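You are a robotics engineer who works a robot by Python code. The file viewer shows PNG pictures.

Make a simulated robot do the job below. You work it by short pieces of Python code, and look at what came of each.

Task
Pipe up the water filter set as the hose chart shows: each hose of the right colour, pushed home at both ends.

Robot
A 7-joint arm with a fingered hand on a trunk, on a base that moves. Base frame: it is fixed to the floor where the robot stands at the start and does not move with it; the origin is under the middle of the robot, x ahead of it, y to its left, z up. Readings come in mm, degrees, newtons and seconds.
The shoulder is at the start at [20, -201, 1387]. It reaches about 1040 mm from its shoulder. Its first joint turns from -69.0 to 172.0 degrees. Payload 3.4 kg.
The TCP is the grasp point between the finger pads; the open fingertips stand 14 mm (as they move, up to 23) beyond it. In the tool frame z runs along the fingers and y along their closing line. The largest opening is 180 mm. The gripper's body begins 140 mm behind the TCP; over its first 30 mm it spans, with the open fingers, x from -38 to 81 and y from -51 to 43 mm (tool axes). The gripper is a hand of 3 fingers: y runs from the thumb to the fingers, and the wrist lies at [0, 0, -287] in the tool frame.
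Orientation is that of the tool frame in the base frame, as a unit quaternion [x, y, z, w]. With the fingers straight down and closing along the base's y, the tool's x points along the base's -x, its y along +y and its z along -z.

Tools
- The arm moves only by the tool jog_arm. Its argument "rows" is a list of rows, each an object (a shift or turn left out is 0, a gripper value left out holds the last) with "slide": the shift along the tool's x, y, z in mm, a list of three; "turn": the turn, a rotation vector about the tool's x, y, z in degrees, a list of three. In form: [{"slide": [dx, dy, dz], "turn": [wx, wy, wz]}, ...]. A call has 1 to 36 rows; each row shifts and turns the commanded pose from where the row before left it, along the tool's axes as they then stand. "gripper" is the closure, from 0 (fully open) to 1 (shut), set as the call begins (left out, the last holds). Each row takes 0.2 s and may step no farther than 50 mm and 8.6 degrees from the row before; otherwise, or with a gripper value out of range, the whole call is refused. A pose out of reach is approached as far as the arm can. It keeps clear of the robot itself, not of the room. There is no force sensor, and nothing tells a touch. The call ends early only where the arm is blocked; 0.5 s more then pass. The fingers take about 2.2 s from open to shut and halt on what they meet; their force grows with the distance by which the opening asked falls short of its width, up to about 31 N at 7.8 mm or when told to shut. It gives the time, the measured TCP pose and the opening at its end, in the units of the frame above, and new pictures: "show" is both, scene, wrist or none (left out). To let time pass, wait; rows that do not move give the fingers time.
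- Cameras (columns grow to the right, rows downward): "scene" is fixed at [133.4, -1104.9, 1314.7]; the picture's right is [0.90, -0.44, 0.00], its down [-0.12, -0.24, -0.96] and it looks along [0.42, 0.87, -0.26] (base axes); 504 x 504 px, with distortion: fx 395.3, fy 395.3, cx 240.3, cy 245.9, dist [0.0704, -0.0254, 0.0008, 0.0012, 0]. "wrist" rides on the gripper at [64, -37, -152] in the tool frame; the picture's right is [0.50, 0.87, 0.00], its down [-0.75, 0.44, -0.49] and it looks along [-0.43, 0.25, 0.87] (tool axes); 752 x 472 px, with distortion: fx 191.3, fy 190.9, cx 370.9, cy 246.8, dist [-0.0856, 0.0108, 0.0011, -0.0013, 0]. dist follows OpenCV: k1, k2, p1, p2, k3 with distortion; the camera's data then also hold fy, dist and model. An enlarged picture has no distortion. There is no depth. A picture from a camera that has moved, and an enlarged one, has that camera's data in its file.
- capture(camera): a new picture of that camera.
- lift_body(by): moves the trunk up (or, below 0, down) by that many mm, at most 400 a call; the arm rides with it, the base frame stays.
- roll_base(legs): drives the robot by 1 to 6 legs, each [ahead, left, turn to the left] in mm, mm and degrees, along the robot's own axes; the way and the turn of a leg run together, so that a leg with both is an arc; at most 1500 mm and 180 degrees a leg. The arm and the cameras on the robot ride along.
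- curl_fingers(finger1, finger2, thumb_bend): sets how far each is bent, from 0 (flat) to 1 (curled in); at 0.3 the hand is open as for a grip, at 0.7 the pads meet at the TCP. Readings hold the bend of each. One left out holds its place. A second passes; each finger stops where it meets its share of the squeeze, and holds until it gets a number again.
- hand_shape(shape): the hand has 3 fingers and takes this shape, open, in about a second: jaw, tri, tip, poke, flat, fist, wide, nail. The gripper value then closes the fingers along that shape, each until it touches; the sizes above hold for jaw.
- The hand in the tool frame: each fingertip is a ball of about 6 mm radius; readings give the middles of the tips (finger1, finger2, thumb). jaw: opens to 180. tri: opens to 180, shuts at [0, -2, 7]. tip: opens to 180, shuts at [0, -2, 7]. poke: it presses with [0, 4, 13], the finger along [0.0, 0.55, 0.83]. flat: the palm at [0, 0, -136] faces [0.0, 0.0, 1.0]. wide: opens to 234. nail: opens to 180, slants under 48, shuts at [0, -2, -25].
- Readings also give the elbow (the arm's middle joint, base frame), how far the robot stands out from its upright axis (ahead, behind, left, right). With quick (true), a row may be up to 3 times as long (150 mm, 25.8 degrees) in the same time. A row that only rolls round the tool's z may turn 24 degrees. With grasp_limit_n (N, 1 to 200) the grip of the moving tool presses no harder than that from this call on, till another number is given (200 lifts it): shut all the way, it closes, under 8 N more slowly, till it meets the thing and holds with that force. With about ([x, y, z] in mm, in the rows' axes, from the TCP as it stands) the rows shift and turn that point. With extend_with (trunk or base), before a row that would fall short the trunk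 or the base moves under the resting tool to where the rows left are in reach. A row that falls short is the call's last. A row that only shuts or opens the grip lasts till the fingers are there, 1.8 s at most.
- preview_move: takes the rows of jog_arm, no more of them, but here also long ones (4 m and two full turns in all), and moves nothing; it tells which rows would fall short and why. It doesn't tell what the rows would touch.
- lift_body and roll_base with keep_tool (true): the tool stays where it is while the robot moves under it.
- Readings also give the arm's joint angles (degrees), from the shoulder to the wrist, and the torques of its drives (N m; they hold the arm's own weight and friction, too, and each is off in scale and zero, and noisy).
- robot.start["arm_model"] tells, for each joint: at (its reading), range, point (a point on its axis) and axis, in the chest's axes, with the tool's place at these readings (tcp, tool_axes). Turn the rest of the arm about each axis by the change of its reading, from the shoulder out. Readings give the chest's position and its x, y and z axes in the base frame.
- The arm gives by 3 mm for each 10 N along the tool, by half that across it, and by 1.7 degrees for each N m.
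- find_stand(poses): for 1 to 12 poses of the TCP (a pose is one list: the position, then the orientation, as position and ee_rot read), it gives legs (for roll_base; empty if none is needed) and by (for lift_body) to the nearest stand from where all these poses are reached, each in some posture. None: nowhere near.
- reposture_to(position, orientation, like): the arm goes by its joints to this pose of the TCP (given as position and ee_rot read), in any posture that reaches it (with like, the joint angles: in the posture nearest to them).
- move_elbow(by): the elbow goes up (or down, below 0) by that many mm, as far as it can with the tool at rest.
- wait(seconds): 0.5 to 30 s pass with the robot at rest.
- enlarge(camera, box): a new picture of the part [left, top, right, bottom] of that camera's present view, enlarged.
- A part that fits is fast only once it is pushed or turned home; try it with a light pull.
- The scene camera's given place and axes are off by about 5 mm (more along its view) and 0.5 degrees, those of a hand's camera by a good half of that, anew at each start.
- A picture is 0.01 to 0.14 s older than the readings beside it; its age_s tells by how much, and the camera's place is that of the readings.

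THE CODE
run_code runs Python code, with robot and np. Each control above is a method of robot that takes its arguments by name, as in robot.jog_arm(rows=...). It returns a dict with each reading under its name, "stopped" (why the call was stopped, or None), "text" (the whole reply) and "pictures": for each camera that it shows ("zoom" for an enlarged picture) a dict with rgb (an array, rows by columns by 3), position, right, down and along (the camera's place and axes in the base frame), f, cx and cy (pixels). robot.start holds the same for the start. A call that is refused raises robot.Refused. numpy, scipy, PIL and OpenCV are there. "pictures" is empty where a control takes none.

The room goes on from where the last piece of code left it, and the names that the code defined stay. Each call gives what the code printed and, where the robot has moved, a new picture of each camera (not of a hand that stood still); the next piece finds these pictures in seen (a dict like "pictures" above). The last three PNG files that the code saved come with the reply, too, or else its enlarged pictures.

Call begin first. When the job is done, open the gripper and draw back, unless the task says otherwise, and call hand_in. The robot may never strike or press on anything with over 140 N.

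Request:
begin()

```text
The code runs in /workdir/runs/start0.
t: 0.0
position: [259.3, -472.0, 1212.2]
ee_rot: [0.001, 1.0, 0.0, 0.0]
finger_gap: 179.9
shape: jaw
bend: [0.3, 0.3, 0.3]
fingertips: [[83.2, 47.8, 7.0], [-83.4, 48.1, 7.2], [-0.2, -95.9, 7.2]]
joint angles: [61.1, 112.9, -51.3, 119.5, -75.1, 94.7, 100.9]
joint torques: [2.4, 9.54, 9.16, -1.98, 0.78, 0.05, 0.01]
elbow: [-83.6, -566.3, 1464.4]
trunk travel left (down, up): [-492.0, 50.0]
robot x, y, heading: [2.5, -4.5, -0.2]
stands out: [353.0, 257.0, 235.0, 644.0]
chest position: [1.9, -8.7, 1385.3]
chest axes: [[1.0, 0.0, -0.002], [0.0, 1.0, 0.0062], [0.002, -0.0062, 1.0]]
at 0 s; pictures: scene, wrist
```

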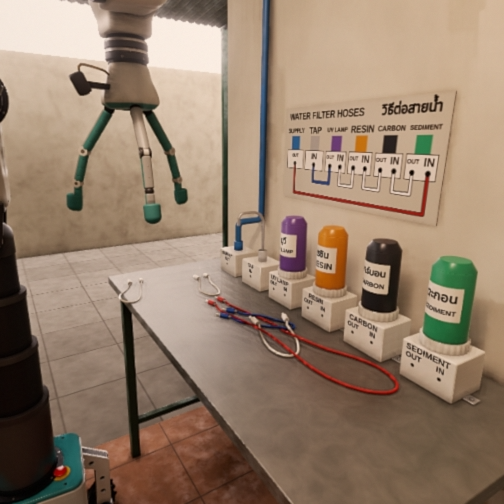

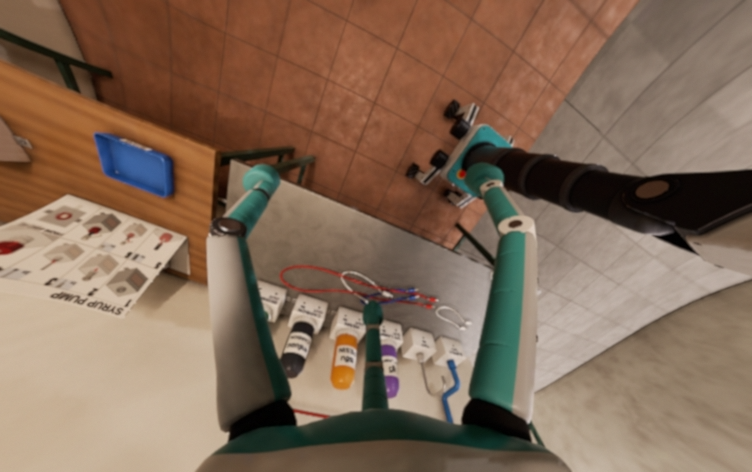

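```python
print(robot.start.keys())
print(robot.start['arm_model'])
for k,v in robot.start['pictures'].items():
    print(k,{a:b for a,b in v.items() if a!='rgb'})
from PIL import Image
r=robot.enlarge(camera='scene',box=[275,80,470,240]); print(r['text'])
Image.fromarray(r['pictures']['zoom']['rgb']).save('a.png')
r=robot.enlarge(camera='scene',box=[180,230,340,390]); 
Image.fromarray(r['pictures']['zoom']['rgb']).save('b.png')
r=robot.enlarge(camera='scene',box=[320,250,500,430]); 
Image.fromarray(r['pictures']['zoom']['rgb']).save('c.png')
print({a:b for a,b in r['pictures']['zoom'].items() if a!='rgb'}, r['pictures']['zoom']['rgb'].shape)
```

```text
dict_keys(['stopped', 'text', 't', 'position', 'ee_rot', 'finger_gap', 'shape', 'bend', 'fingertips', 'joint angles', 'joint torques', 'elbow', 'trunk travel left (down, up)', 'robot x, y, heading', 'stands out', 'chest position', 'chest axes', 'pictures', 'arm_model'])
{'at': [61.15, 112.93, -51.25, 119.52, -75.08, 94.71, 100.88], 'range': [[-66.0, 170.0], [-23.0, 147.0], [-147.0, 147.0], [2.0, 144.0], [-164.0, 164.0], [-115.0, 115.0], [-172.0, 172.0]], 'point': [[19.3, -117.5, 1.3], [19.3, -192.4, 1.8], [-20.1, -298.6, 24.1], [-82.2, -556.1, 82.8], [34.2, -565.0, 100.8], [257.9, -454.0, 119.7], [258.1, -454.7, 64.8]], 'axis': [[0.0, -1.0, 0.0062], [-0.4821, -0.0054, -0.8761], [-0.3414, -0.9198, 0.1935], [-0.129, 0.2498, 0.9597], [0.9784, 0.1898, 0.0821], [-0.1894, 0.9818, -0.0127], [0.0024, -0.0125, -0.9999]], 'slides': [False, False, False, False, False, False, False], 'tcp': [258.6, -457.6, -167.4], 'tool_axes': [[-1.0, -0.0006, -0.0024], [-0.0006, 0.9999, -0.0125], [0.0024, -0.0125, -0.9999]]}
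scene {'position': array([  133.4, -1104.9,  1314.7]), 'right': array([ 0.8998, -0.4364,  0.    ]), 'down': array([-0.1154, -0.238 , -0.9644]), 'along': array([ 0.4208,  0.8677, -0.2645]), 'f': 395.3, 'cx': 240.3, 'cy': 245.9, 'fy': 395.3, 'dist': array([ 0.0704, -0.0254,  0.0008,  0.0012,  0.    ]), 'model': 'radial', 'age_s': 0.098}
wrist {'position': array([ 196.4, -508.2, 1365. ]), 'right': array([-5.008e-01,  8.655e-01,  7.000e-04]), 'down': array([0.7536, 0.4357, 0.4922]), 'along': array([ 0.4257,  0.2471, -0.8705]), 'f': 191.3, 'cx': 370.9, 'cy': 246.8, 'fy': 190.9, 'dist': array([-0.0856,  0.0108,  0.0011, -0.0013,  0.    ]), 'model': 'radial', 'age_s': 0.035}
2.65 times; it has an f, cx and cy of its own
{'position': array([  133.4, -1104.9,  1314.7]), 'right': array([ 0.8998, -0.4364,  0.    ]), 'down': array([-0.1154, -0.238 , -0.9644]), 'along': array([ 0.4208,  0.8677, -0.2645]), 'f': 1124.9, 'cx': -219.2, 'cy': -11.0, 'age_s': 0.098} (504, 504, 3)
at 0 s; pictures: a.png, b.png, c.png
```

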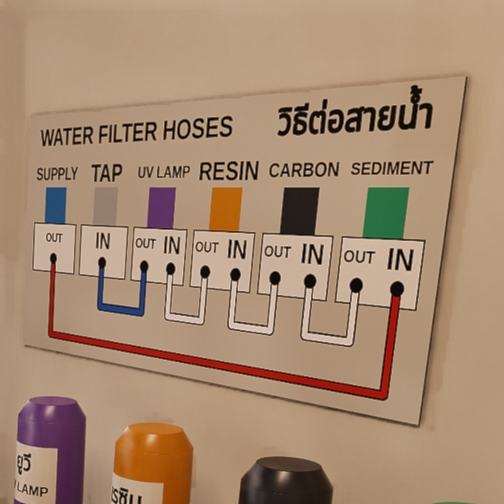

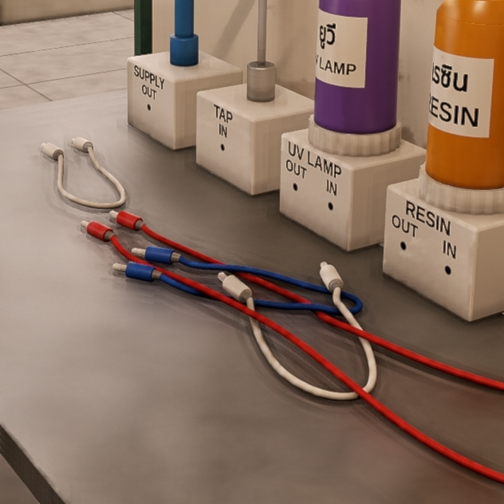

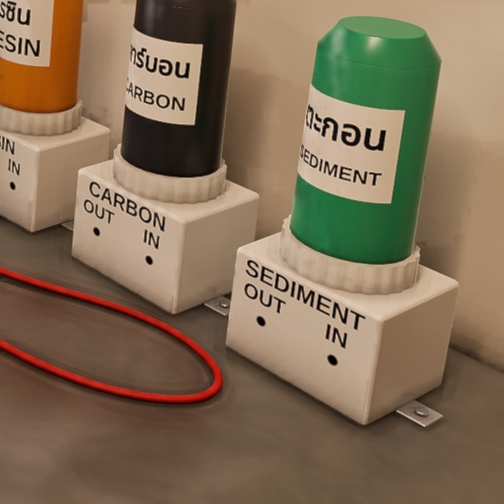

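```python
import cv2, time
from scipy.spatial.transform import Rotation as Rot
np.set_printoptions(precision=2,suppress=True,linewidth=160)
def KD(p):
    K=np.array([[p['f'],0,p['cx']],[0,p.get('fy',p['f']),p['cy']],[0,0,1.]])
    return K,np.array(p.get('dist',np.zeros(5)),float)
def CR(p):
    M=np.array([p['right'],p['down'],p['along']],float)
    u,s,vt=np.linalg.svd(M); return u@vt
def ray(p,uv):
    K,D=KD(p)
    n=cv2.undistortPointsIter(np.array([[uv]],float),K,D,None,None,(3,100,1e-9))[0,0]
    d=CR(p).T@np.array([n[0],n[1],1.]); return np.array(p['position'],float),d/np.linalg.norm(d)
def proj(p,X):
    K,D=KD(p); X=np.atleast_2d(np.array(X,float))
    c=(X-p['position'])@CR(p).T
    return cv2.projectPoints(c,np.zeros(3),np.zeros(3),K,D)[0][:,0]
def onplane(p,uv,ax,val):
    o,d=ray(p,uv); return o+d*(val-o[ax])/d[ax]
def tri(obs):
    A=np.zeros((3,3));b=np.zeros(3);rs=[ray(p,uv) for p,uv in obs]
    for o,d in rs:
        M=np.eye(3)-np.outer(d,d);A+=M;b+=M@o
    X=np.linalg.solve(A,b)
    return X,[float(np.linalg.norm(np.cross(X-o,d))) for o,d in rs]
def zoom(cam,box,name=None):
    r=robot.enlarge(camera=cam,box=[int(b) for b in box]); p=r['pictures']['zoom']
    if name: Image.fromarray(p['rgb']).save(name)
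    return p
s1=zoom('scene',[100,255,190,345],'a.png')
s2=zoom('scene',[190,265,310,385],'b.png')
w1=zoom('wrist',[240,230,500,400],'c.png')
print(w1['rgb'].shape)
```

```text
(472, 752, 3)
at 0 s; pictures: a.png, b.png, c.png
```

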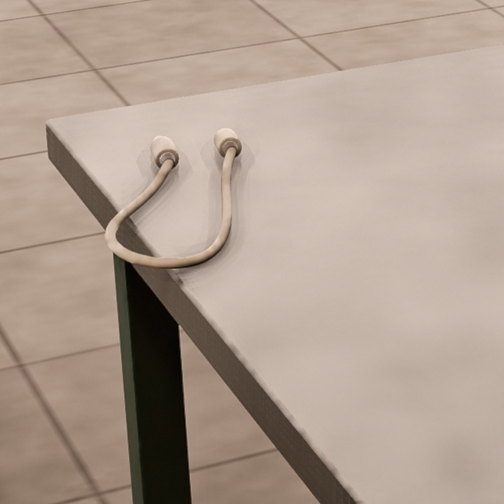

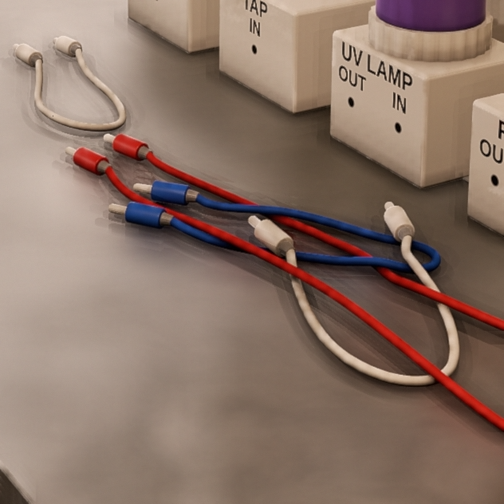

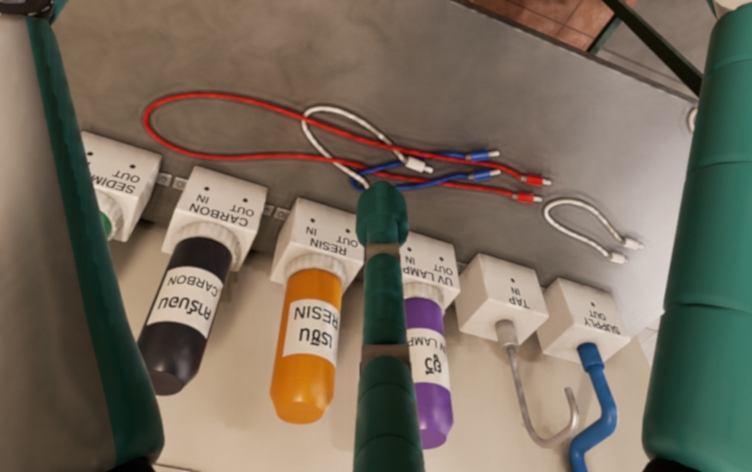

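```python
for n,a,b in [('tap',(254,49),(513,280)),('red1',(128,147),(524,198)),('red2',(88,160),(532,181)),('blue1',(169,194),(482,175)),('blue2',(143,213),(480,156)),('w',(271,235),(415,164)),('wa',(27,54),(632,244)),('wb',(66,45),(618,259)),('uvout',(351,102),(441,257)),('resout',(494,180),(346,231))]:
    print(n,tri([(s2,a),(w1,b)]))
s3=zoom('scene',[320,250,500,430])
for n,a,b in [('cout',(96,231),(247,198)),('cin',(149,260),(206,188)),('sout',(261,321),(132,166)),('rin',(12,186),(311,221))]:
    print(n,tri([(s3,a),(w1,b)]))
```

```text
tap (array([751.71,  89.82, 831.53]), [1.875830170522432, 1.8758301705226639])
red1 (array([598.79,   2.58, 804.51]), [0.3681117839847972, 0.36811178398475125])
red2 (array([559.8 , -13.13, 807.5 ]), [0.9900665547375062, 0.9900665547374022])
blue1 (array([593.83, -84.83, 801.86]), [0.21355936665401729, 0.21355936665400677])
blue2 (array([ 560.38, -114.08,  806.04]), [0.18374665726274483, 0.18374665726264747])
w (array([ 619.65, -194.9 ,  811.9 ]), [0.1328916159179743, 0.1328916159178746])
wa (array([599.23, 242.28, 801.35]), [2.629473497718244, 2.629473497718171])
wb (array([640.23, 248.99, 801.81]), [1.7889877924724953, 1.7889877924722029])
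uvout (array([762.18, -55.6 , 832.78]), [1.8686052558036035, 1.868605255803802])
resout (array([ 778.65, -227.48,  835.08]), [1.1181796052812691, 1.118179605281179])
cout (array([ 796.76, -393.65,  830.68]), [0.7759788379406288, 0.7759788379409297])
cin (array([ 802.37, -456.42,  832.95]), [1.3630491701400613, 1.3630491701401246])
sout (array([ 813.99, -566.54,  832.32]), [2.0078008945182115, 2.007800894518244])
rin (array([ 785.64, -286.55,  834.26]), [1.8914530683908608, 1.891453068390737])
at 0 s; pictures: 008_zoom.png
```

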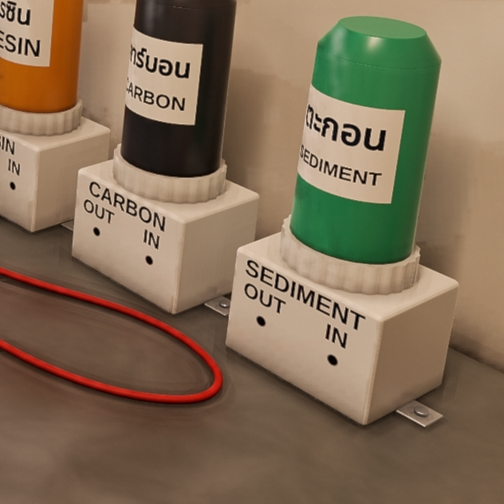

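```python
def grid(ims,cols):
    ims=list(ims)
    while len(ims)%cols: ims.append(np.zeros_like(ims[0]))
    return np.vstack([np.hstack(ims[i:i+cols]) for i in range(0,len(ims),cols)])
A=[];B=[]
for sh in ['jaw','tri','tip','nail']:
    r=robot.hand_shape(shape=sh)
    print(sh,r['fingertips'],r['bend'])
    for g in [0.7,0.88]:
        r=robot.jog_arm(rows=[{}],gripper=g)
        print(sh,g,r['finger_gap'],r['fingertips'],r['bend'],r['t'])
    A.append(zoom('scene',[50,80,210,240])['rgb']); B.append(zoom('wrist',[220,130,520,430])['rgb'])
Image.fromarray(grid(A,2)).save('a.png');Image.fromarray(grid(B,2)).save('b.png')
```

```text
jaw [[83.2, 47.8, 7.0], [-83.4, 48.1, 7.2], [-0.2, -95.9, 7.2]] [0.3, 0.3, 0.3]
jaw 0.7 54.4 [[29.1, 17.1, 7.0], [-29.5, 16.2, 7.1], [-0.2, -32.9, 6.2]] [0.58, 0.58, 0.58] 4.2
jaw 0.88 19.7 [[14.8, 7.4, 8.1], [-15.5, 8.6, 8.6], [-0.1, -16.6, 7.4]] [0.65, 0.65, 0.66] 5.5
tri [[82.8, 48.3, 7.7], [-83.2, 47.7, 7.9], [-0.5, -95.8, 7.1]] [0.3, 0.3, 0.3]
tri 0.7 54.1 [[28.1, 15.5, 7.0], [-28.8, 15.7, 7.8], [0.1, -32.7, 7.6]] [0.58, 0.58, 0.58] 9.0
tri 0.88 18.7 [[11.8, 7.4, 8.1], [-11.3, 7.0, 7.0], [0.1, -15.4, 6.9]] [0.67, 0.67, 0.66] 10.4
tip [[82.6, 47.7, 8.0], [-83.1, 48.1, 7.4], [0.0, -96.2, 7.2]] [0.3, 0.3, 0.31]
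tip 0.7 52.8 [[27.6, 15.2, 7.0], [-29.6, 15.7, 7.8], [0.4, -32.8, 6.9]] [0.58, 0.58, 0.58] 13.8
tip 0.88 21.5 [[13.0, 8.1, 6.2], [-12.9, 7.3, 7.4], [0.3, -16.4, 6.6]] [0.66, 0.66, 0.65] 14.9
nail [[82.0, 48.7, 8.7], [-82.7, 48.1, 8.1], [-0.9, -95.9, 7.8]] [0.3, 0.3, 0.29]
nail 0.7 54.2 [[27.9, 16.1, -17.1], [-28.0, 16.6, -16.0], [0.6, -33.1, -16.8]] [0.62, 0.61, 0.48] 18.1
nail 0.88 20.1 [[12.9, 8.3, -26.6], [-12.3, 6.0, -25.8], [-0.1, -16.1, -25.1]] [0.72, 0.72, 0.48] 19.4
at 19 s; pictures: scene, wrist, a.png, b.png
```

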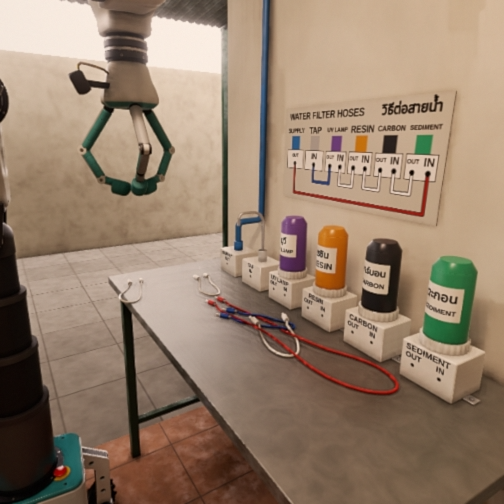

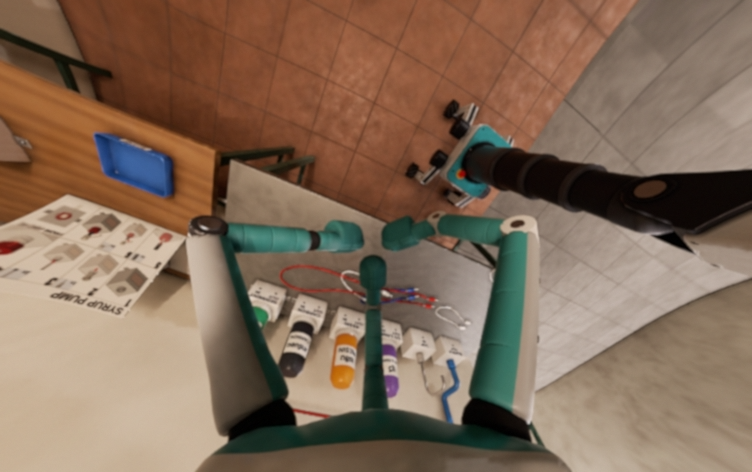

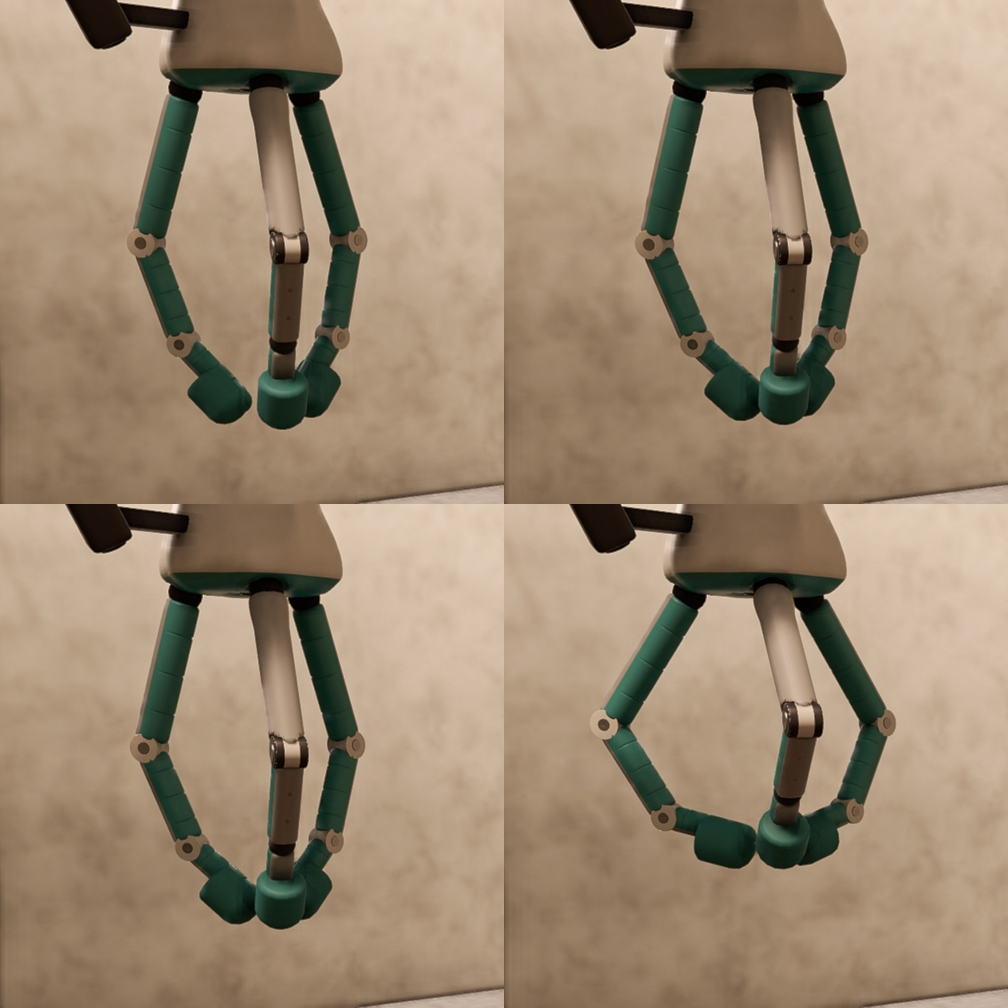

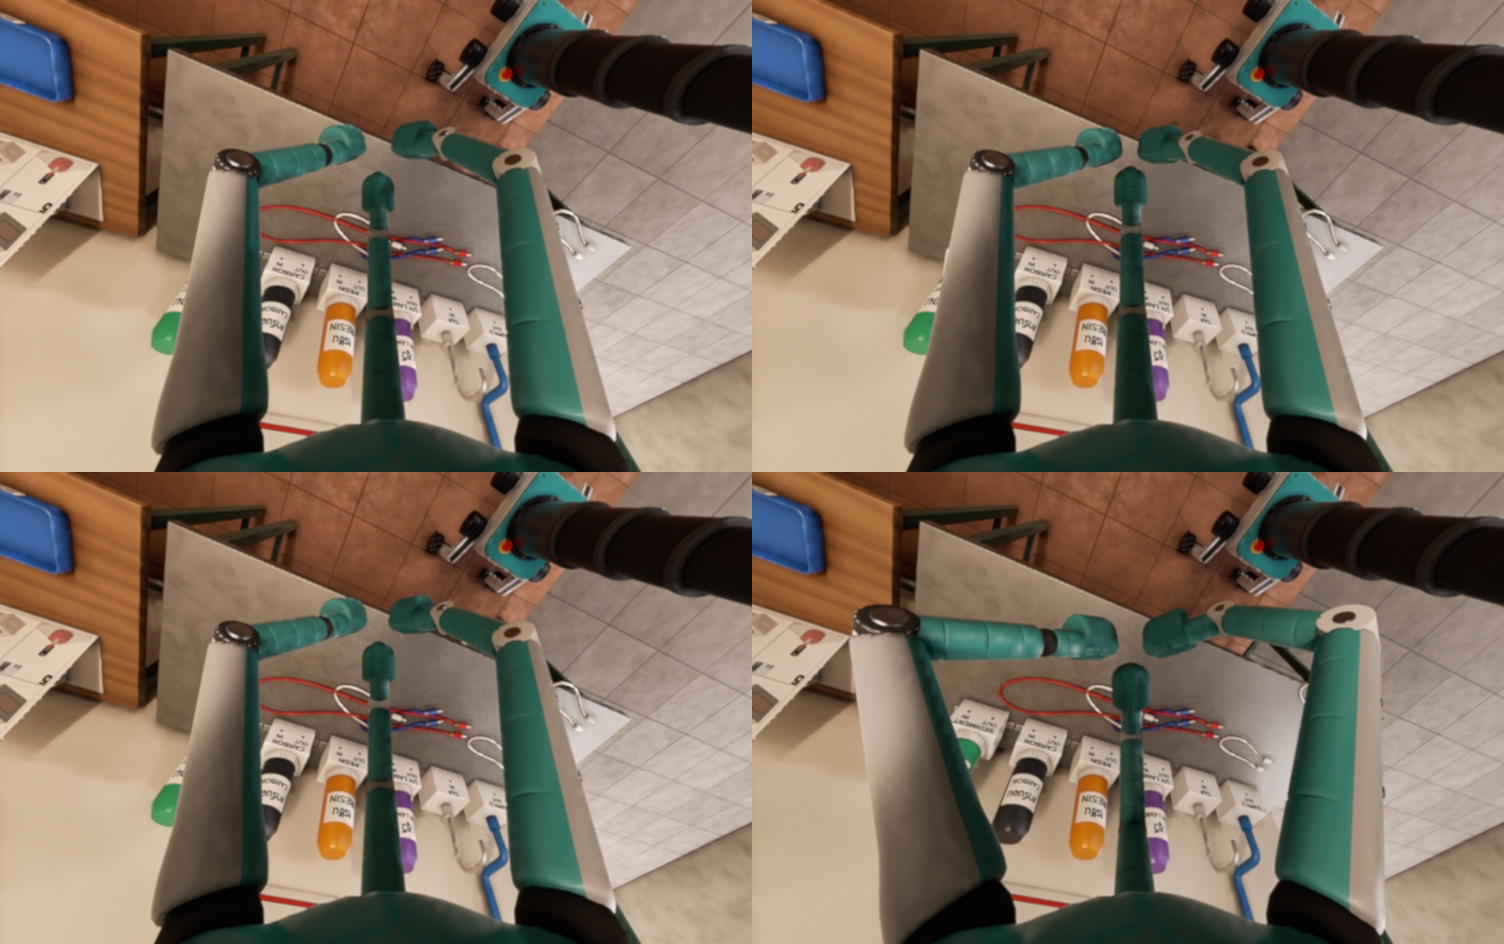

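```python
A=[];B=[]
r=robot.hand_shape(shape='jaw')
for g in [0.8,1.0]:
    r=robot.jog_arm(rows=[{}],gripper=g)
    print(g,r['finger_gap'],r['fingertips'],r['bend'],r['t'])
    R=Rot.from_quat(r['ee_rot']); T=np.array(r['position'])+R.apply(np.array(r['fingertips']))
    p=zoom('scene',[98,160,168,230]); q=zoom('wrist',[316,205,426,275])
    for pp,L in((p,A),(q,B)):
        im=pp['rgb'].copy()
        for X in T:
            uv=proj(pp,X)[0]; d=(X-pp['position'])@pp['along']
            cv2.circle(im,(int(uv[0]),int(uv[1])),int(6*pp['f']/d),(255,255,0),1)
        L.append(im); print(pp['f'])
Image.fromarray(grid(A,2)).save('a.png');Image.fromarray(grid(B,1)).save('b.png')
```

```text
0.8 37.2 [[21.3, 11.6, 6.8], [-21.2, 12.4, 7.1], [0.0, -23.8, 7.3]] [0.62, 0.62, 0.62] 23.0
2857.0
1270.6
1.0 0.0 [[6.4, 4.4, 7.7], [-5.9, 4.1, 7.3], [0.4, -3.8, 7.8]] [0.69, 0.69, 0.7] 25.0
2857.0
1270.6
at 25 s; pictures: scene, wrist, a.png, b.png
```

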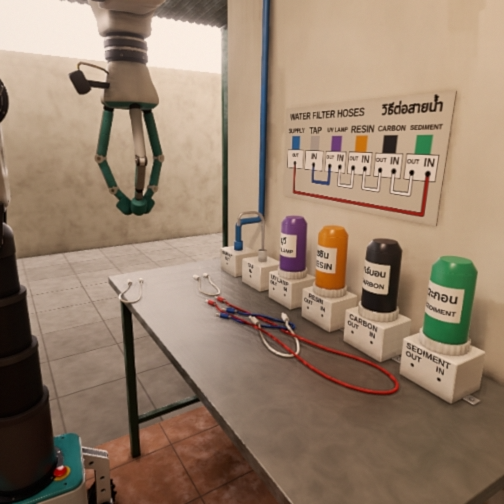

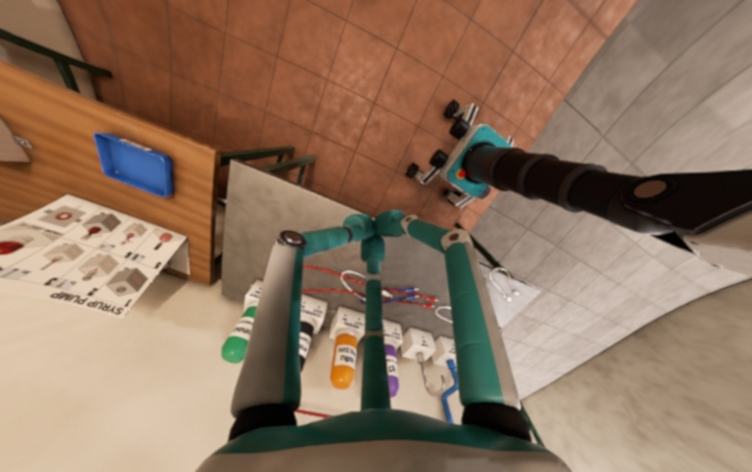

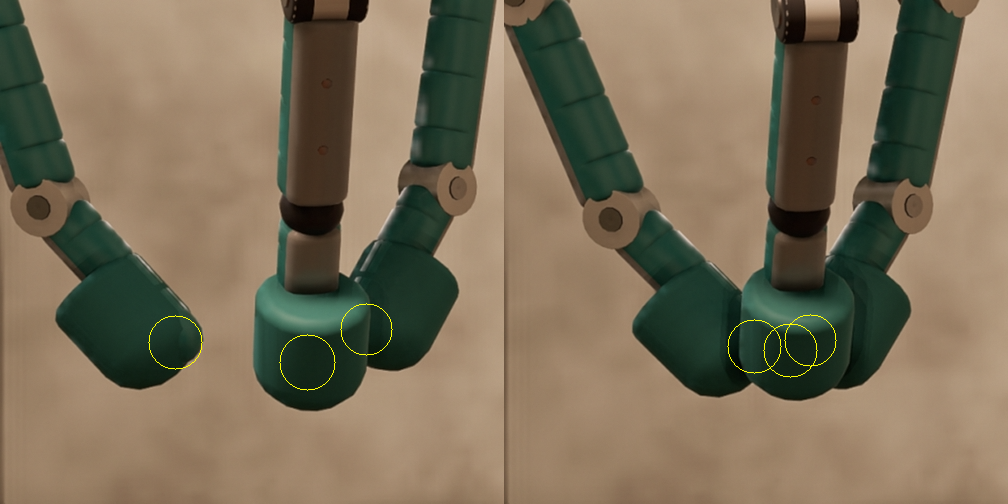

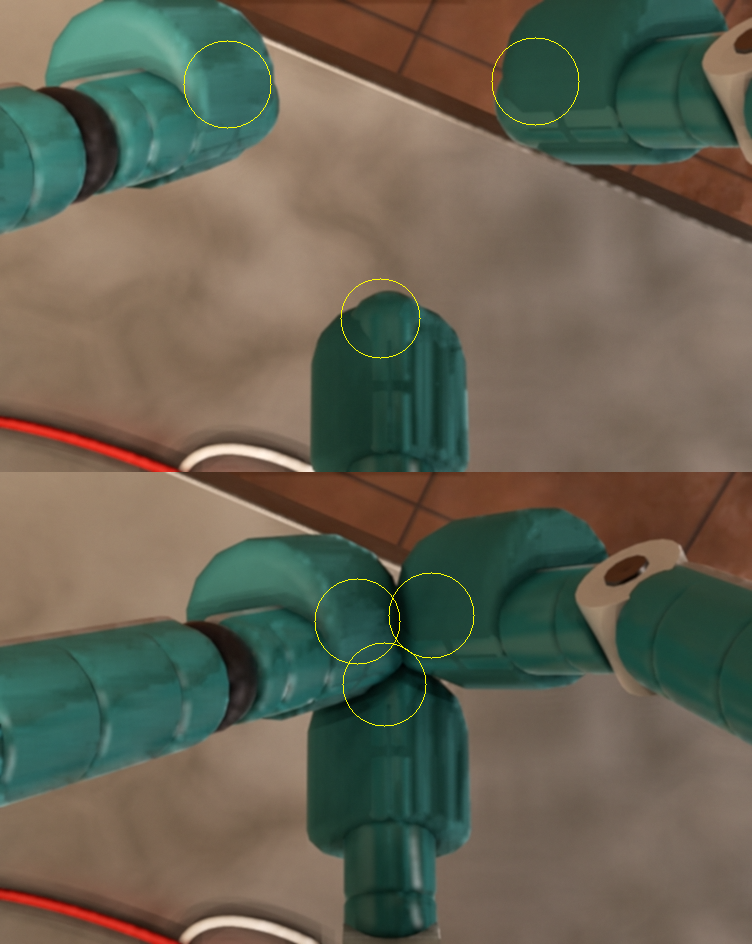

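```python
r=robot.jog_arm(rows=[{}],gripper=0.3)
A=[]
for b in [0.6,0.7,0.8,0.9,1.0]:
    r=robot.curl_fingers(finger2=b)
    print(b,r['fingertips'],r['bend'],r['t'])
A.append(zoom('scene',[50,80,210,240])['rgb'])
for b in [0.55,0.6,0.63,0.66,0.7,0.75]:
    r=robot.curl_fingers(finger1=b,thumb_bend=b)
    print(b,r['fingertips'],r['bend'],r['finger_gap'],r['t'])
    if b in(0.6,0.66,0.75): A.append(zoom('scene',[50,80,210,240])['rgb'])
Image.fromarray(grid(A,2)).save('a.png')
print(r['text'])
```

```text
0.6 [[59.3, 34.6, 6.6], [-25.1, 14.6, 6.6], [-0.2, -69.5, 7.3]] [0.42, 0.6, 0.42] 26.8
0.7 [[59.3, 34.6, 6.6], [-6.1, 2.9, 8.3], [-0.2, -69.5, 7.3]] [0.42, 0.7, 0.42] 27.7
0.8 [[59.3, 34.6, 6.6], [17.6, -9.8, -14.2], [-0.2, -69.5, 7.3]] [0.42, 0.8, 0.42] 28.8
0.9 [[59.3, 34.6, 6.6], [31.8, -19.2, -37.8], [-0.2, -69.5, 7.3]] [0.42, 0.89, 0.42] 29.7
1.0 [[59.3, 34.6, 6.6], [38.3, -22.1, -67.1], [-0.2, -69.5, 7.3]] [0.42, 0.99, 0.42] 30.6
0.55 [[35.4, 20.5, 7.4], [38.0, -21.8, -69.8], [-0.5, -40.4, 7.0]] [0.55, 1.0, 0.55] 54.8 31.5
0.6 [[25.6, 13.4, 8.9], [38.0, -21.8, -69.8], [0.8, -29.1, 7.1]] [0.6, 1.0, 0.6] 35.7 32.4
0.63 [[19.2, 10.9, 7.4], [38.0, -21.8, -69.8], [-0.6, -22.3, 7.7]] [0.63, 1.0, 0.63] 23.8 33.3
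0.66 [[13.4, 8.2, 7.4], [38.0, -21.8, -69.8], [0.2, -15.5, 7.0]] [0.66, 1.0, 0.66] 11.9 34.2
0.7 [[5.6, 3.7, 8.3], [38.0, -21.8, -69.8], [-0.3, -7.3, 6.5]] [0.7, 1.0, 0.7] 0.0 35.1
0.75 [[2.4, 5.6, 3.8], [38.0, -21.8, -69.8], [-0.3, -1.7, 5.4]] [0.71, 1.0, 0.72] 0.0 36.0
t: 36.0
position: [259.2, -471.5, 1213.1]
ee_rot: [0.001, 1.0, 0.0, 0.0]
finger_gap: 0.0
shape: fingers
bend: [0.71, 1.0, 0.72]
fingertips: [[2.4, 5.6, 3.8], [38.0, -21.8, -69.8], [-0.3, -1.7, 5.4]]
joint angles: [61.1, 113.0, -51.0, 119.6, -74.9, 94.9, 101.0]
joint torques: [2.3, 9.72, 9.13, -1.93, 0.77, 0.08, 0.0]
elbow: [-83.6, -566.3, 1464.4]
trunk travel left (down, up): [-492.0, 50.0]
robot x, y, heading: [2.5, -4.5, -0.2]
stands out: [311.0, 257.0, 235.0, 644.0]
chest position: [1.9, -8.7, 1385.3]
chest axes: [[1.0, 0.0, -0.002], [0.0, 1.0, 0.0062], [0.002, -0.0062, 1.0]]
at 36 s; pictures: scene, wrist, a.png
```

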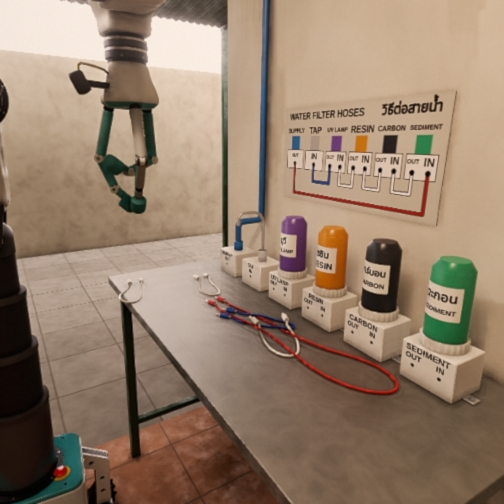

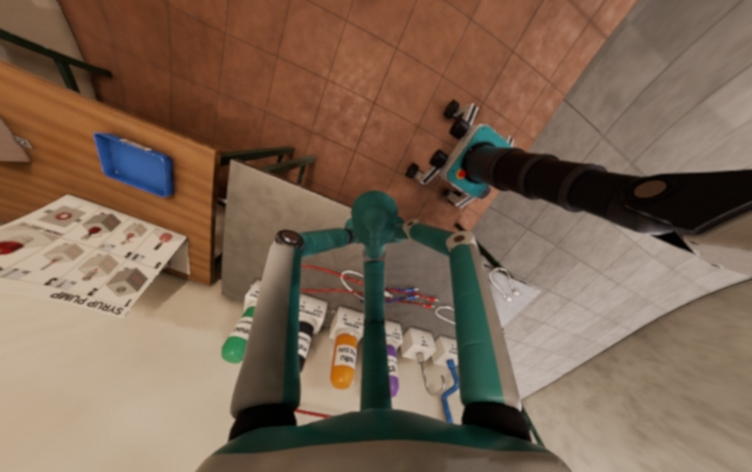

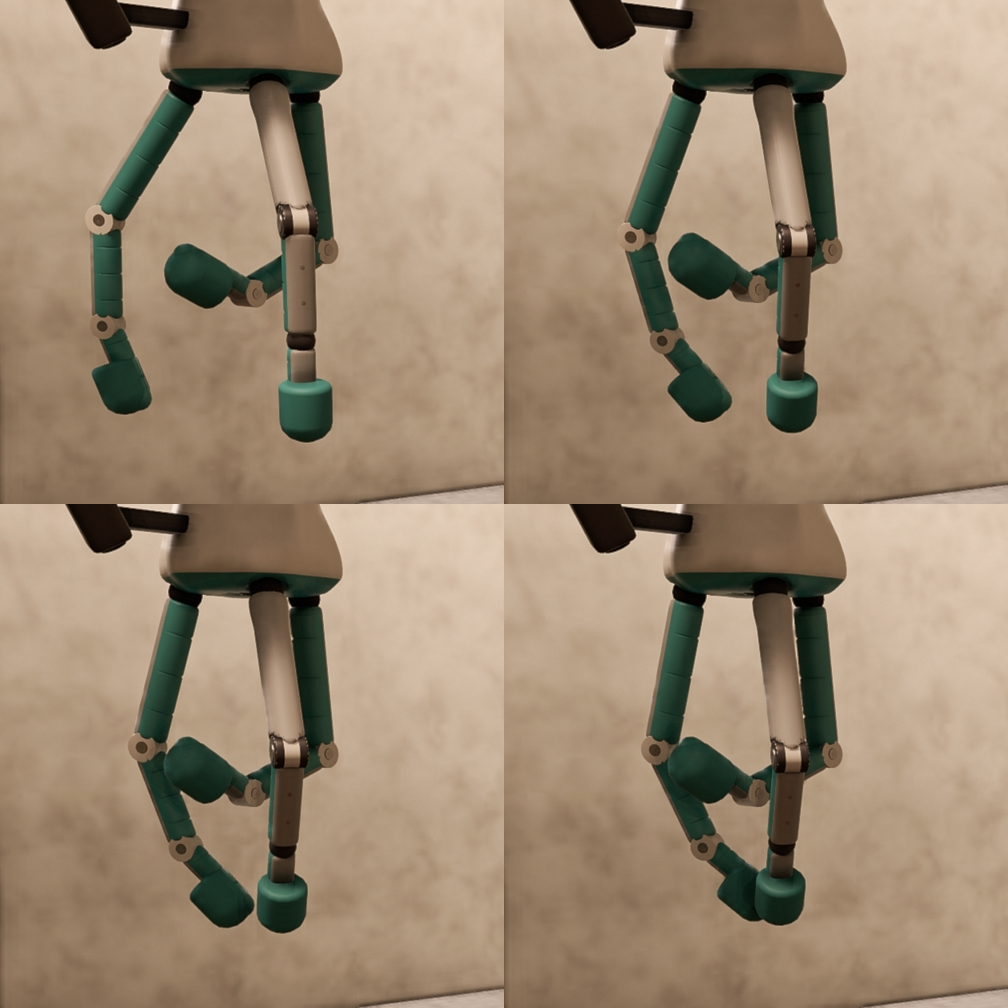

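```python
r=robot.curl_fingers(finger1=0.3,thumb_bend=0.3)
r=robot.curl_fingers(finger2=0.3)
S0=robot.start['pictures']['scene']; W0=robot.start['pictures']['wrist']
for uv in [(108,278),(283,502),(200,398),(222,262)]: print(uv,onplane(S0,uv,2,793))
for uv in [(231,162),(490,268)]: print(uv,onplane(W0,uv,2,793))
print(tri([(s3,(363,424)),(W0,(250,300))]))
last=r
def pose(r=None):
    r=r or last
    return np.array(r['position'],float),Rot.from_quat(r['ee_rot'])
UP=np.array([0,0,1.])
def hd(deg): return np.array([np.cos(np.radians(deg)),np.sin(np.radians(deg)),0.])
def orient(head,tilt,ephi,roll=0):
    d=hd(head);a=np.radians(tilt)
    z=np.sin(a)*d-np.cos(a)*UP; e=np.cos(a)*d+np.sin(a)*UP
    Wm=np.array([e,np.cross(z,e),z]).T
    et=hd(ephi);Tm=np.array([et,np.cross(UP,et),UP]).T
    return Rot.from_rotvec(d*np.radians(roll))*Rot.from_matrix(Wm@Tm.T)
def mkrows(p0,R0,p1,R1,step=35,astep=7,nmin=1,pt=np.zeros(3)):
    # pt: tool point that goes along the straight line
    rv=(R0.inv()*R1).as_rotvec()
    a0=p0+R0.apply(pt);a1=p1+R1.apply(pt)
    n=int(max(nmin,np.ceil(max(np.linalg.norm(p1-p0),np.linalg.norm(a1-a0))/step),np.ceil(np.degrees(np.linalg.norm(rv))/astep)))
    rows=[];pp,Rp=p0,R0
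    for i in range(1,n+1):
        Ri=R0*Rot.from_rotvec(rv*i/n); pi=a0+(a1-a0)*i/n-Ri.apply(pt)
        rows.append({'slide':[float(x) for x in Rp.inv().apply(pi-pp)],'turn':[float(x) for x in np.degrees(rv/n)]})
        pp,Rp=pi,Ri
    return rows
p0,R0=pose()
R1=orient(5,30,-30)
rows=mkrows(p0,R0,np.array([560,-150,1080.]),R1)
print(len(rows)); print(robot.preview_move(rows=rows)['text'])
poses=[list(np.array(p,float))+list(orient(5,a,e).as_quat()) for p in [(710,230,832),(790,-630,832),(400,300,802)] for a,e in [(30,-30),(20,90)]]
print(robot.find_stand(poses=poses)['text'])
```

```text
(108, 278) [304.82 410.06 793.  ]
(283, 502) [ 397.63 -703.58  793.  ]
(200, 398) [ 369.64 -426.49  793.  ]
(222, 262) [776.54 403.39 793.  ]
(231, 162) [ 433.53 -836.58  793.  ]
(490, 268) [328.8   94.18 793.  ]
(array([ 859.33, -646.67,  816.89]), [41.32279147868782, 41.32279147868794])
23
every row is in reach
fingertips at the last pose, as now bent (base frame): [[613.0, -228.0, 1097.0], [539.0, -151.0, 1079.0], [597.0, -62.0, 1097.0]]
legs: [[150.0, -75.0, 0.0], [0.0, 0.0, 30.0]]
by: -100.0
at 39 s; pictures: scene, wrist
```

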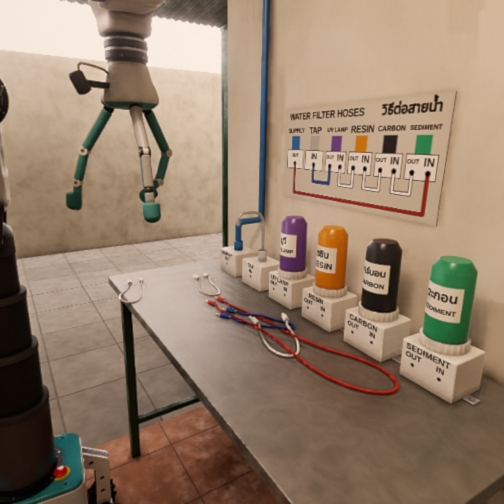

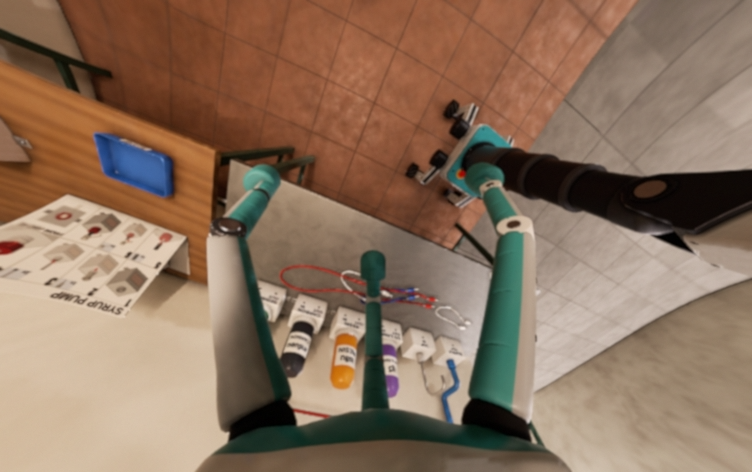

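```python
print(last['bend'],last['fingertips'])
last=robot.hand_shape(shape='jaw'); print(last['bend'])
cmdP,cmdR=pose()
def jog(rows,**kw):
    global last,cmdP,cmdR
    for i in range(0,len(rows),36):
        ch=rows[i:i+36]
        last=robot.jog_arm(rows=ch,**kw)
        for w in ch:
            cmdP=cmdP+cmdR.apply(w.get('slide',[0,0,0])); cmdR=cmdR*Rot.from_rotvec(np.radians(w.get('turn',[0,0,0])))
        if last['stopped']:
            print('STOPPED',last['stopped']); cmdP,cmdR=pose(); break
    return last
def err():
    p,R=pose(); return p-cmdP,np.degrees((R*cmdR.inv()).as_rotvec())
def goto(p,R=None,step=35,astep=7,pt=np.zeros(3),check=True,nmin=1,**kw):
    R=cmdR if R is None else R
    rows=mkrows(cmdP,cmdR,np.array(p,float),R,step,astep,nmin=nmin,pt=pt)
    if check and len(rows)<=36:
        t=robot.preview_move(rows=rows)['text']
        if 'every row is in reach' not in t:
            print('PREVIEW:',t); raise RuntimeError('unreachable')
    return jog(rows,**kw)
def sync():
    global cmdP,cmdR
    cmdP,cmdR=pose()
def st(): print('t',last['t'],'pos',last['position'],'err',*err(),'q',last['joint angles'],'elb',last['elbow'])
goto([560,-150,1080],orient(5,30,-30)); st()
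last=robot.lift_body(by=-130); sync(); st(); print(last['text'])
```

```text
[0.3, 0.68, 0.3] [[83.8, 48.1, 7.6], [-16.9, 9.3, -10.1], [0.0, -95.8, 8.2]]
[0.3, 0.3, 0.28]
t 44.9 pos [560.7, -149.3, 1080.1] err [0.7 0.7 0.1] [-0.18 -0.12  0.19] q [63.7, 50.3, -62.1, 116.7, -126.7, 86.0, -6.5] elb [265.9, -480.1, 1281.9]
t 47.1 pos [560.0, -148.8, 949.0] err [0. 0. 0.] [0. 0. 0.] q [60.6, 49.5, -56.7, 118.2, -128.4, 88.7, -7.7] elb [272.2, -475.9, 1135.2]
t: 47.1
position: [560.0, -148.8, 949.0]
ee_rot: [0.944, -0.207, 0.245, -0.078]
finger_gap: 180.1
shape: jaw
bend: [0.3, 0.3, 0.28]
fingertips: [[83.1, 48.5, 8.2], [-82.9, 48.1, 6.1], [0.6, -96.2, 8.5]]
joint angles: [60.6, 49.5, -56.7, 118.2, -128.4, 88.7, -7.7]
joint torques: [18.14, 3.89, 9.23, 1.84, 0.28, -0.29, -0.04]
elbow: [272.2, -475.9, 1135.2]
trunk travel left (down, up): [-362.0, 180.0]
robot x, y, heading: [2.5, -4.5, -0.2]
stands out: [624.0, 255.0, 235.0, 563.0]
chest position: [12.1, -6.0, 1258.0]
chest axes: [[0.9995, 0.0001, -0.0309], [0.0, 1.0, 0.0043], [0.0309, -0.0043, 0.9995]]
at 47 s; pictures: scene, wrist
```

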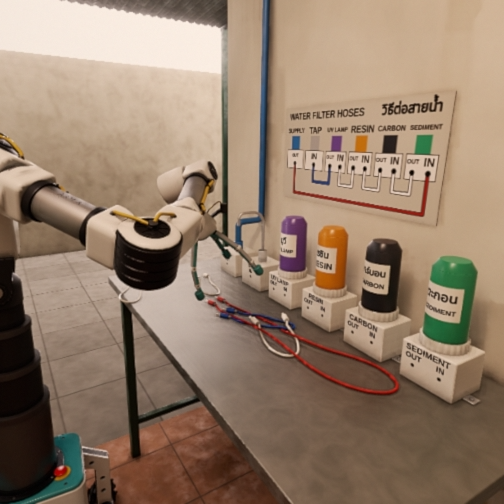

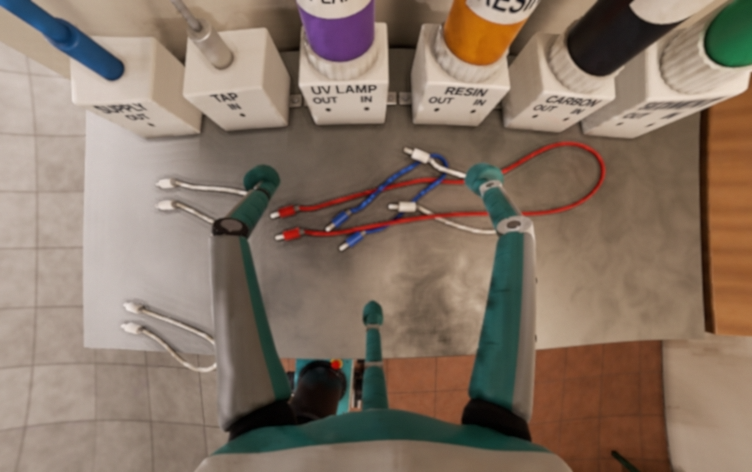

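```python
V1=seen['wrist']
a1=zoom('wrist',[260,180,385,258],'a.png')
a2=zoom('wrist',[360,140,485,235],'b.png')
a3=zoom('wrist',[295,70,420,148],'c.png')
for a in (a1,a2,a3): print(a['f'],a['cx'],a['cy'],a['position'],a['along'])
```

```text
1110.5 669.1 404.7 [ 548.  -148.8 1120.2] [ 0.01 -0.   -1.  ]
881.0 121.2 525.9 [ 548.  -148.8 1120.2] [ 0.01 -0.   -1.  ]
966.4 449.3 984.5 [ 548.  -148.8 1120.2] [ 0.01 -0.   -1.  ]
at 47 s; pictures: a.png, b.png, c.png
```

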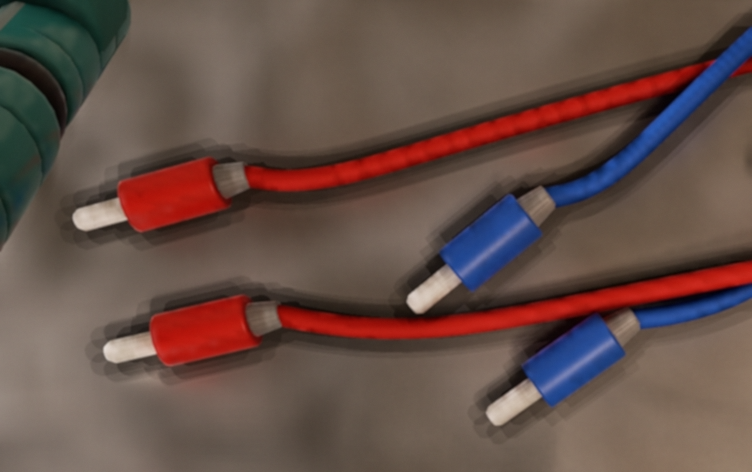

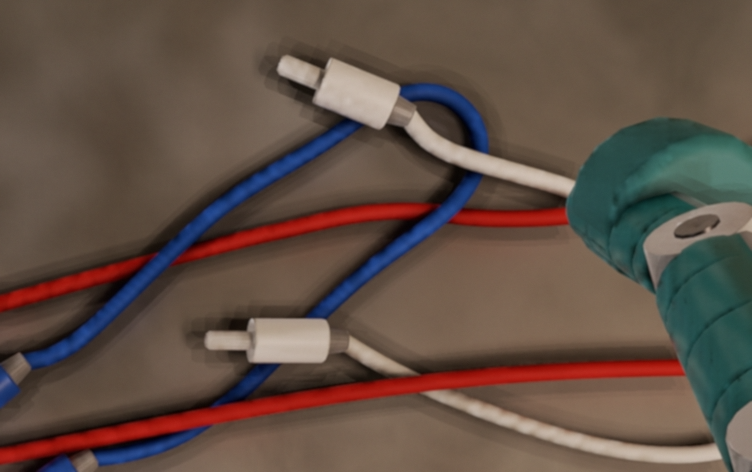

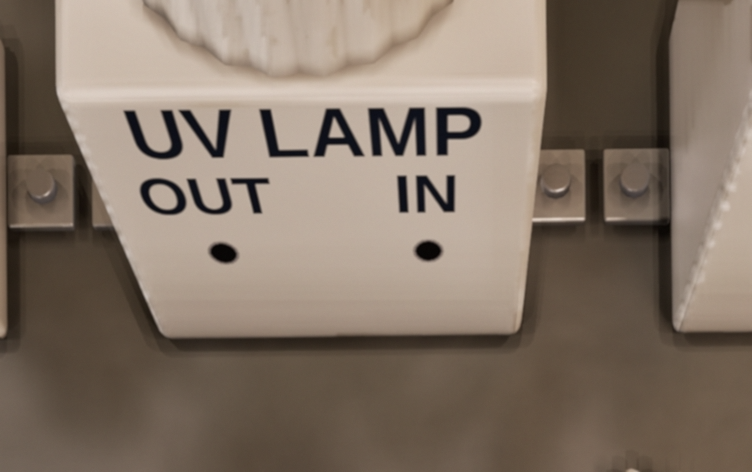

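```python
def curl(**kw):
    global last
    last=robot.curl_fingers(**kw); return last
def wait(s=0.5):
    global last
    last=robot.wait(seconds=s); return last
curl(finger1=1.0); wait(1.0); print(last['bend'])
curl(finger2=0.66,thumb_bend=0.66); wait(1.0); print(last['bend'],last['fingertips'])
def drawcyl(im,p,a,b,r,col):
    a=np.array(a,float);b=np.array(b,float);ax=(b-a)/np.linalg.norm(b-a)
    u=np.cross(ax,[0.3,0.1,1]);u/=np.linalg.norm(u);v=np.cross(ax,u)
    th=np.linspace(0,2*np.pi,40)[:,None]; c=r*(np.cos(th)*u+np.sin(th)*v)
    P=np.vstack([proj(p,a+c),proj(p,b+c)]).astype(np.float32)
    cv2.polylines(im,[np.round(cv2.convexHull(P)*16).astype(np.int32)],True,col,1,cv2.LINE_AA,4)
def drawplug(im,p,front,d,col=(255,255,0)):
    drawcyl(im,p,front,front-28*d,7.75,col); drawcyl(im,p,front,front+14*d,3.5,col)
z=zoom('wrist',[270,160,470,300]); P,R=pose()
ft=np.array(last['fingertips']); mid=(ft[1]+ft[2])/2
im=z['rgb'].copy()
for e,a,L,col in [(30,30,15,(255,255,0)),(30,45,15,(255,128,0)),(-150,20,20,(255,0,255)),(-150,35,20,(255,255,255))]:
    d=np.cos(np.radians(a))*hd(e)+np.sin(np.radians(a))*UP
    drawplug(im,z,P+R.apply(mid+L*d),R.apply(d),col)
Image.fromarray(im).save('a.png')
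```

```text
[0.85, 0.3, 0.28]
[1.0, 0.66, 0.66] [[-37.8, -21.4, -69.8], [-13.3, 7.8, 7.6], [0.2, -15.7, 8.5]]
at 52 s; pictures: scene, wrist, a.png
```

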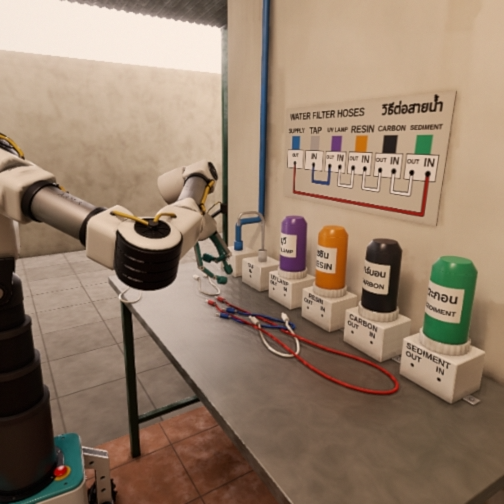

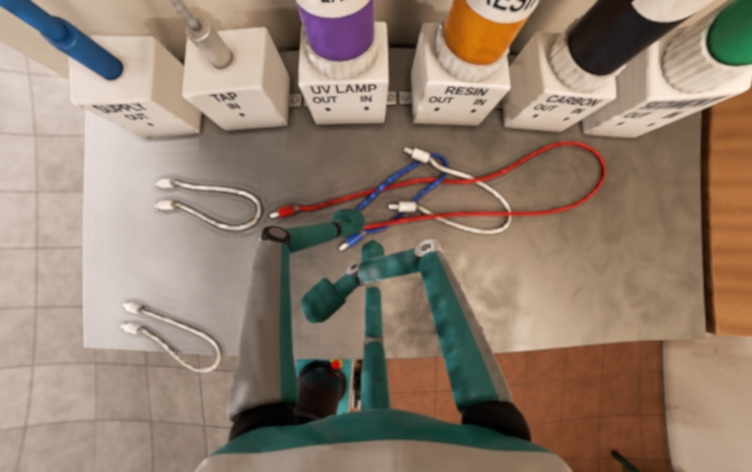

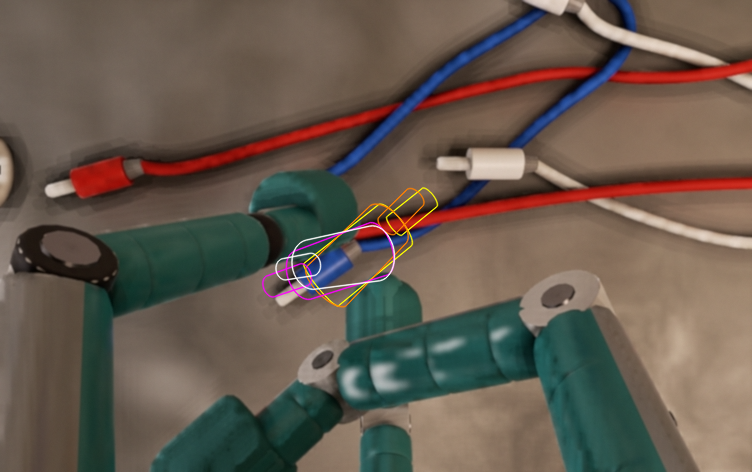

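```python
V2=seen['wrist']
names=['sup','tap','uvo','uvi','reo','rei','cao','cai','seo','sei']
uv0=[(152,125),(241,114),(329,110),(366,110),(436,110),(472,112),(537,118),(564,121),(611,127),(631,130)]
ports={n:onplane(V2,u,2,832) for n,u in zip(names,uv0)}
for n in names: print(n,ports[n])
def zoomat(cam,full,X,half=None):
    uv=proj(full,X)[0]; H,Wd=full['rgb'].shape[:2]
    w,h=(Wd/6,H/6) if half is None else (2*half,2*half*H/Wd)
    l=int(np.clip(uv[0]-w/2,0,Wd-w-1));t=int(np.clip(uv[1]-h/2,0,H-h-1))
    return zoom(cam,[l,t,l+round(w),t+round(h)])
from scipy import ndimage as ndi
def findport(z,X,tol=7):
    uv=proj(z,X)[0]; dep=(X-z['position'])@z['along']; s=z['f']/dep
    g=z['rgb'].astype(float).mean(2); H,Wd=g.shape
    rad=int((tol+8)*s*1.3); x0=max(0,int(uv[0])-rad);y0=max(0,int(uv[1])-rad)
    sub=g[y0:int(uv[1])+rad,x0:int(uv[0])+rad]
    if sub.size<100: return None
    bg=np.percentile(sub,60); lo=sub.min()
    if lo>0.5*bg: return None
    lab,n=ndi.label(sub<(bg+lo)/2); best=None
    for i in range(1,n+1):
        m=lab==i; A=m.sum()
        if A<8*s*s or A>130*s*s: continue
        if m[0].any() or m[-1].any() or m[:,0].any() or m[:,-1].any(): continue
        ys,xs=np.nonzero(m); C=np.cov(xs,ys); fill=A/(4*np.pi*np.sqrt(np.linalg.det(C)))
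        if fill<0.97: continue
        md=ndi.binary_dilation(m,iterations=3); w=np.clip((bg*0.85-sub)/(bg*0.85-lo*1.3),0,1)*md
        cy,cx=ndi.center_of_mass(w); c=np.array([cx+x0,cy+y0]); dd=np.linalg.norm(c-uv)/s
        if dd<tol*1.3 and (best is None or dd<best[0]): best=(dd,c)
    return None if best is None else best[1]
OBS=[]
def cam_only(z): return {k:v for k,v in z.items() if k!='rgb'}
def survey(tag,maxd=420):
    full=robot.capture(camera='wrist')['pictures']['wrist']; out=[]
    for n in names:
        X=ports[n]; v=X-full['position']
        if np.linalg.norm(v)>maxd or v@full['along']/np.linalg.norm(v)<0.6: continue
        uv=proj(full,X)[0]
        if not(30<uv[0]<720 and 25<uv[1]<450): continue
        z=zoomat('wrist',full,X); c=findport(z,X)
        if c is not None:
            OBS.append((n,cam_only(z),c,tag)); out.append((n,np.round(c-proj(z,X)[0],1).tolist()))
    print(tag,out); return full
survey('v2')
full=robot.capture(camera='scene')['pictures']['scene']
SOBS=[]
for n in names:
    z=zoomat('scene',full,ports[n]); c=findport(z,ports[n],12)
    if c is not None: SOBS.append((n,cam_only(z),c)); print(n,c-proj(z,ports[n])[0])
Image.fromarray(z['rgb']).save('a.png')
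```

```text
sup [728.35 250.84 832.  ]
tap [748.41  82.94 832.  ]
uvo [760.63 -63.37 832.  ]
uvi [ 765.16 -122.03  832.  ]
reo [ 778.09 -233.53  832.  ]
rei [ 783.67 -293.52  832.  ]
cao [ 793.9  -410.85  832.  ]
cai [ 798.62 -464.05  832.  ]
seo [ 805.24 -561.52  832.  ]
sei [ 806.08 -602.98  832.  ]
v2 [('uvo', [-5.7, -4.4]), ('uvi', [2.9, -9.4]), ('reo', [4.2, -4.4]), ('rei', [7.6, -6.0])]
tap [ 2.03 -5.62]
uvo [-2.69 -9.28]
uvi [-0.06 -8.8 ]
reo [-6.9  -8.91]
rei [-7.44 -8.83]
cao [-20.65 -16.37]
cai [ -8.94 -10.12]
seo [24.02  4.18]
at 52 s; pictures: a.png
```

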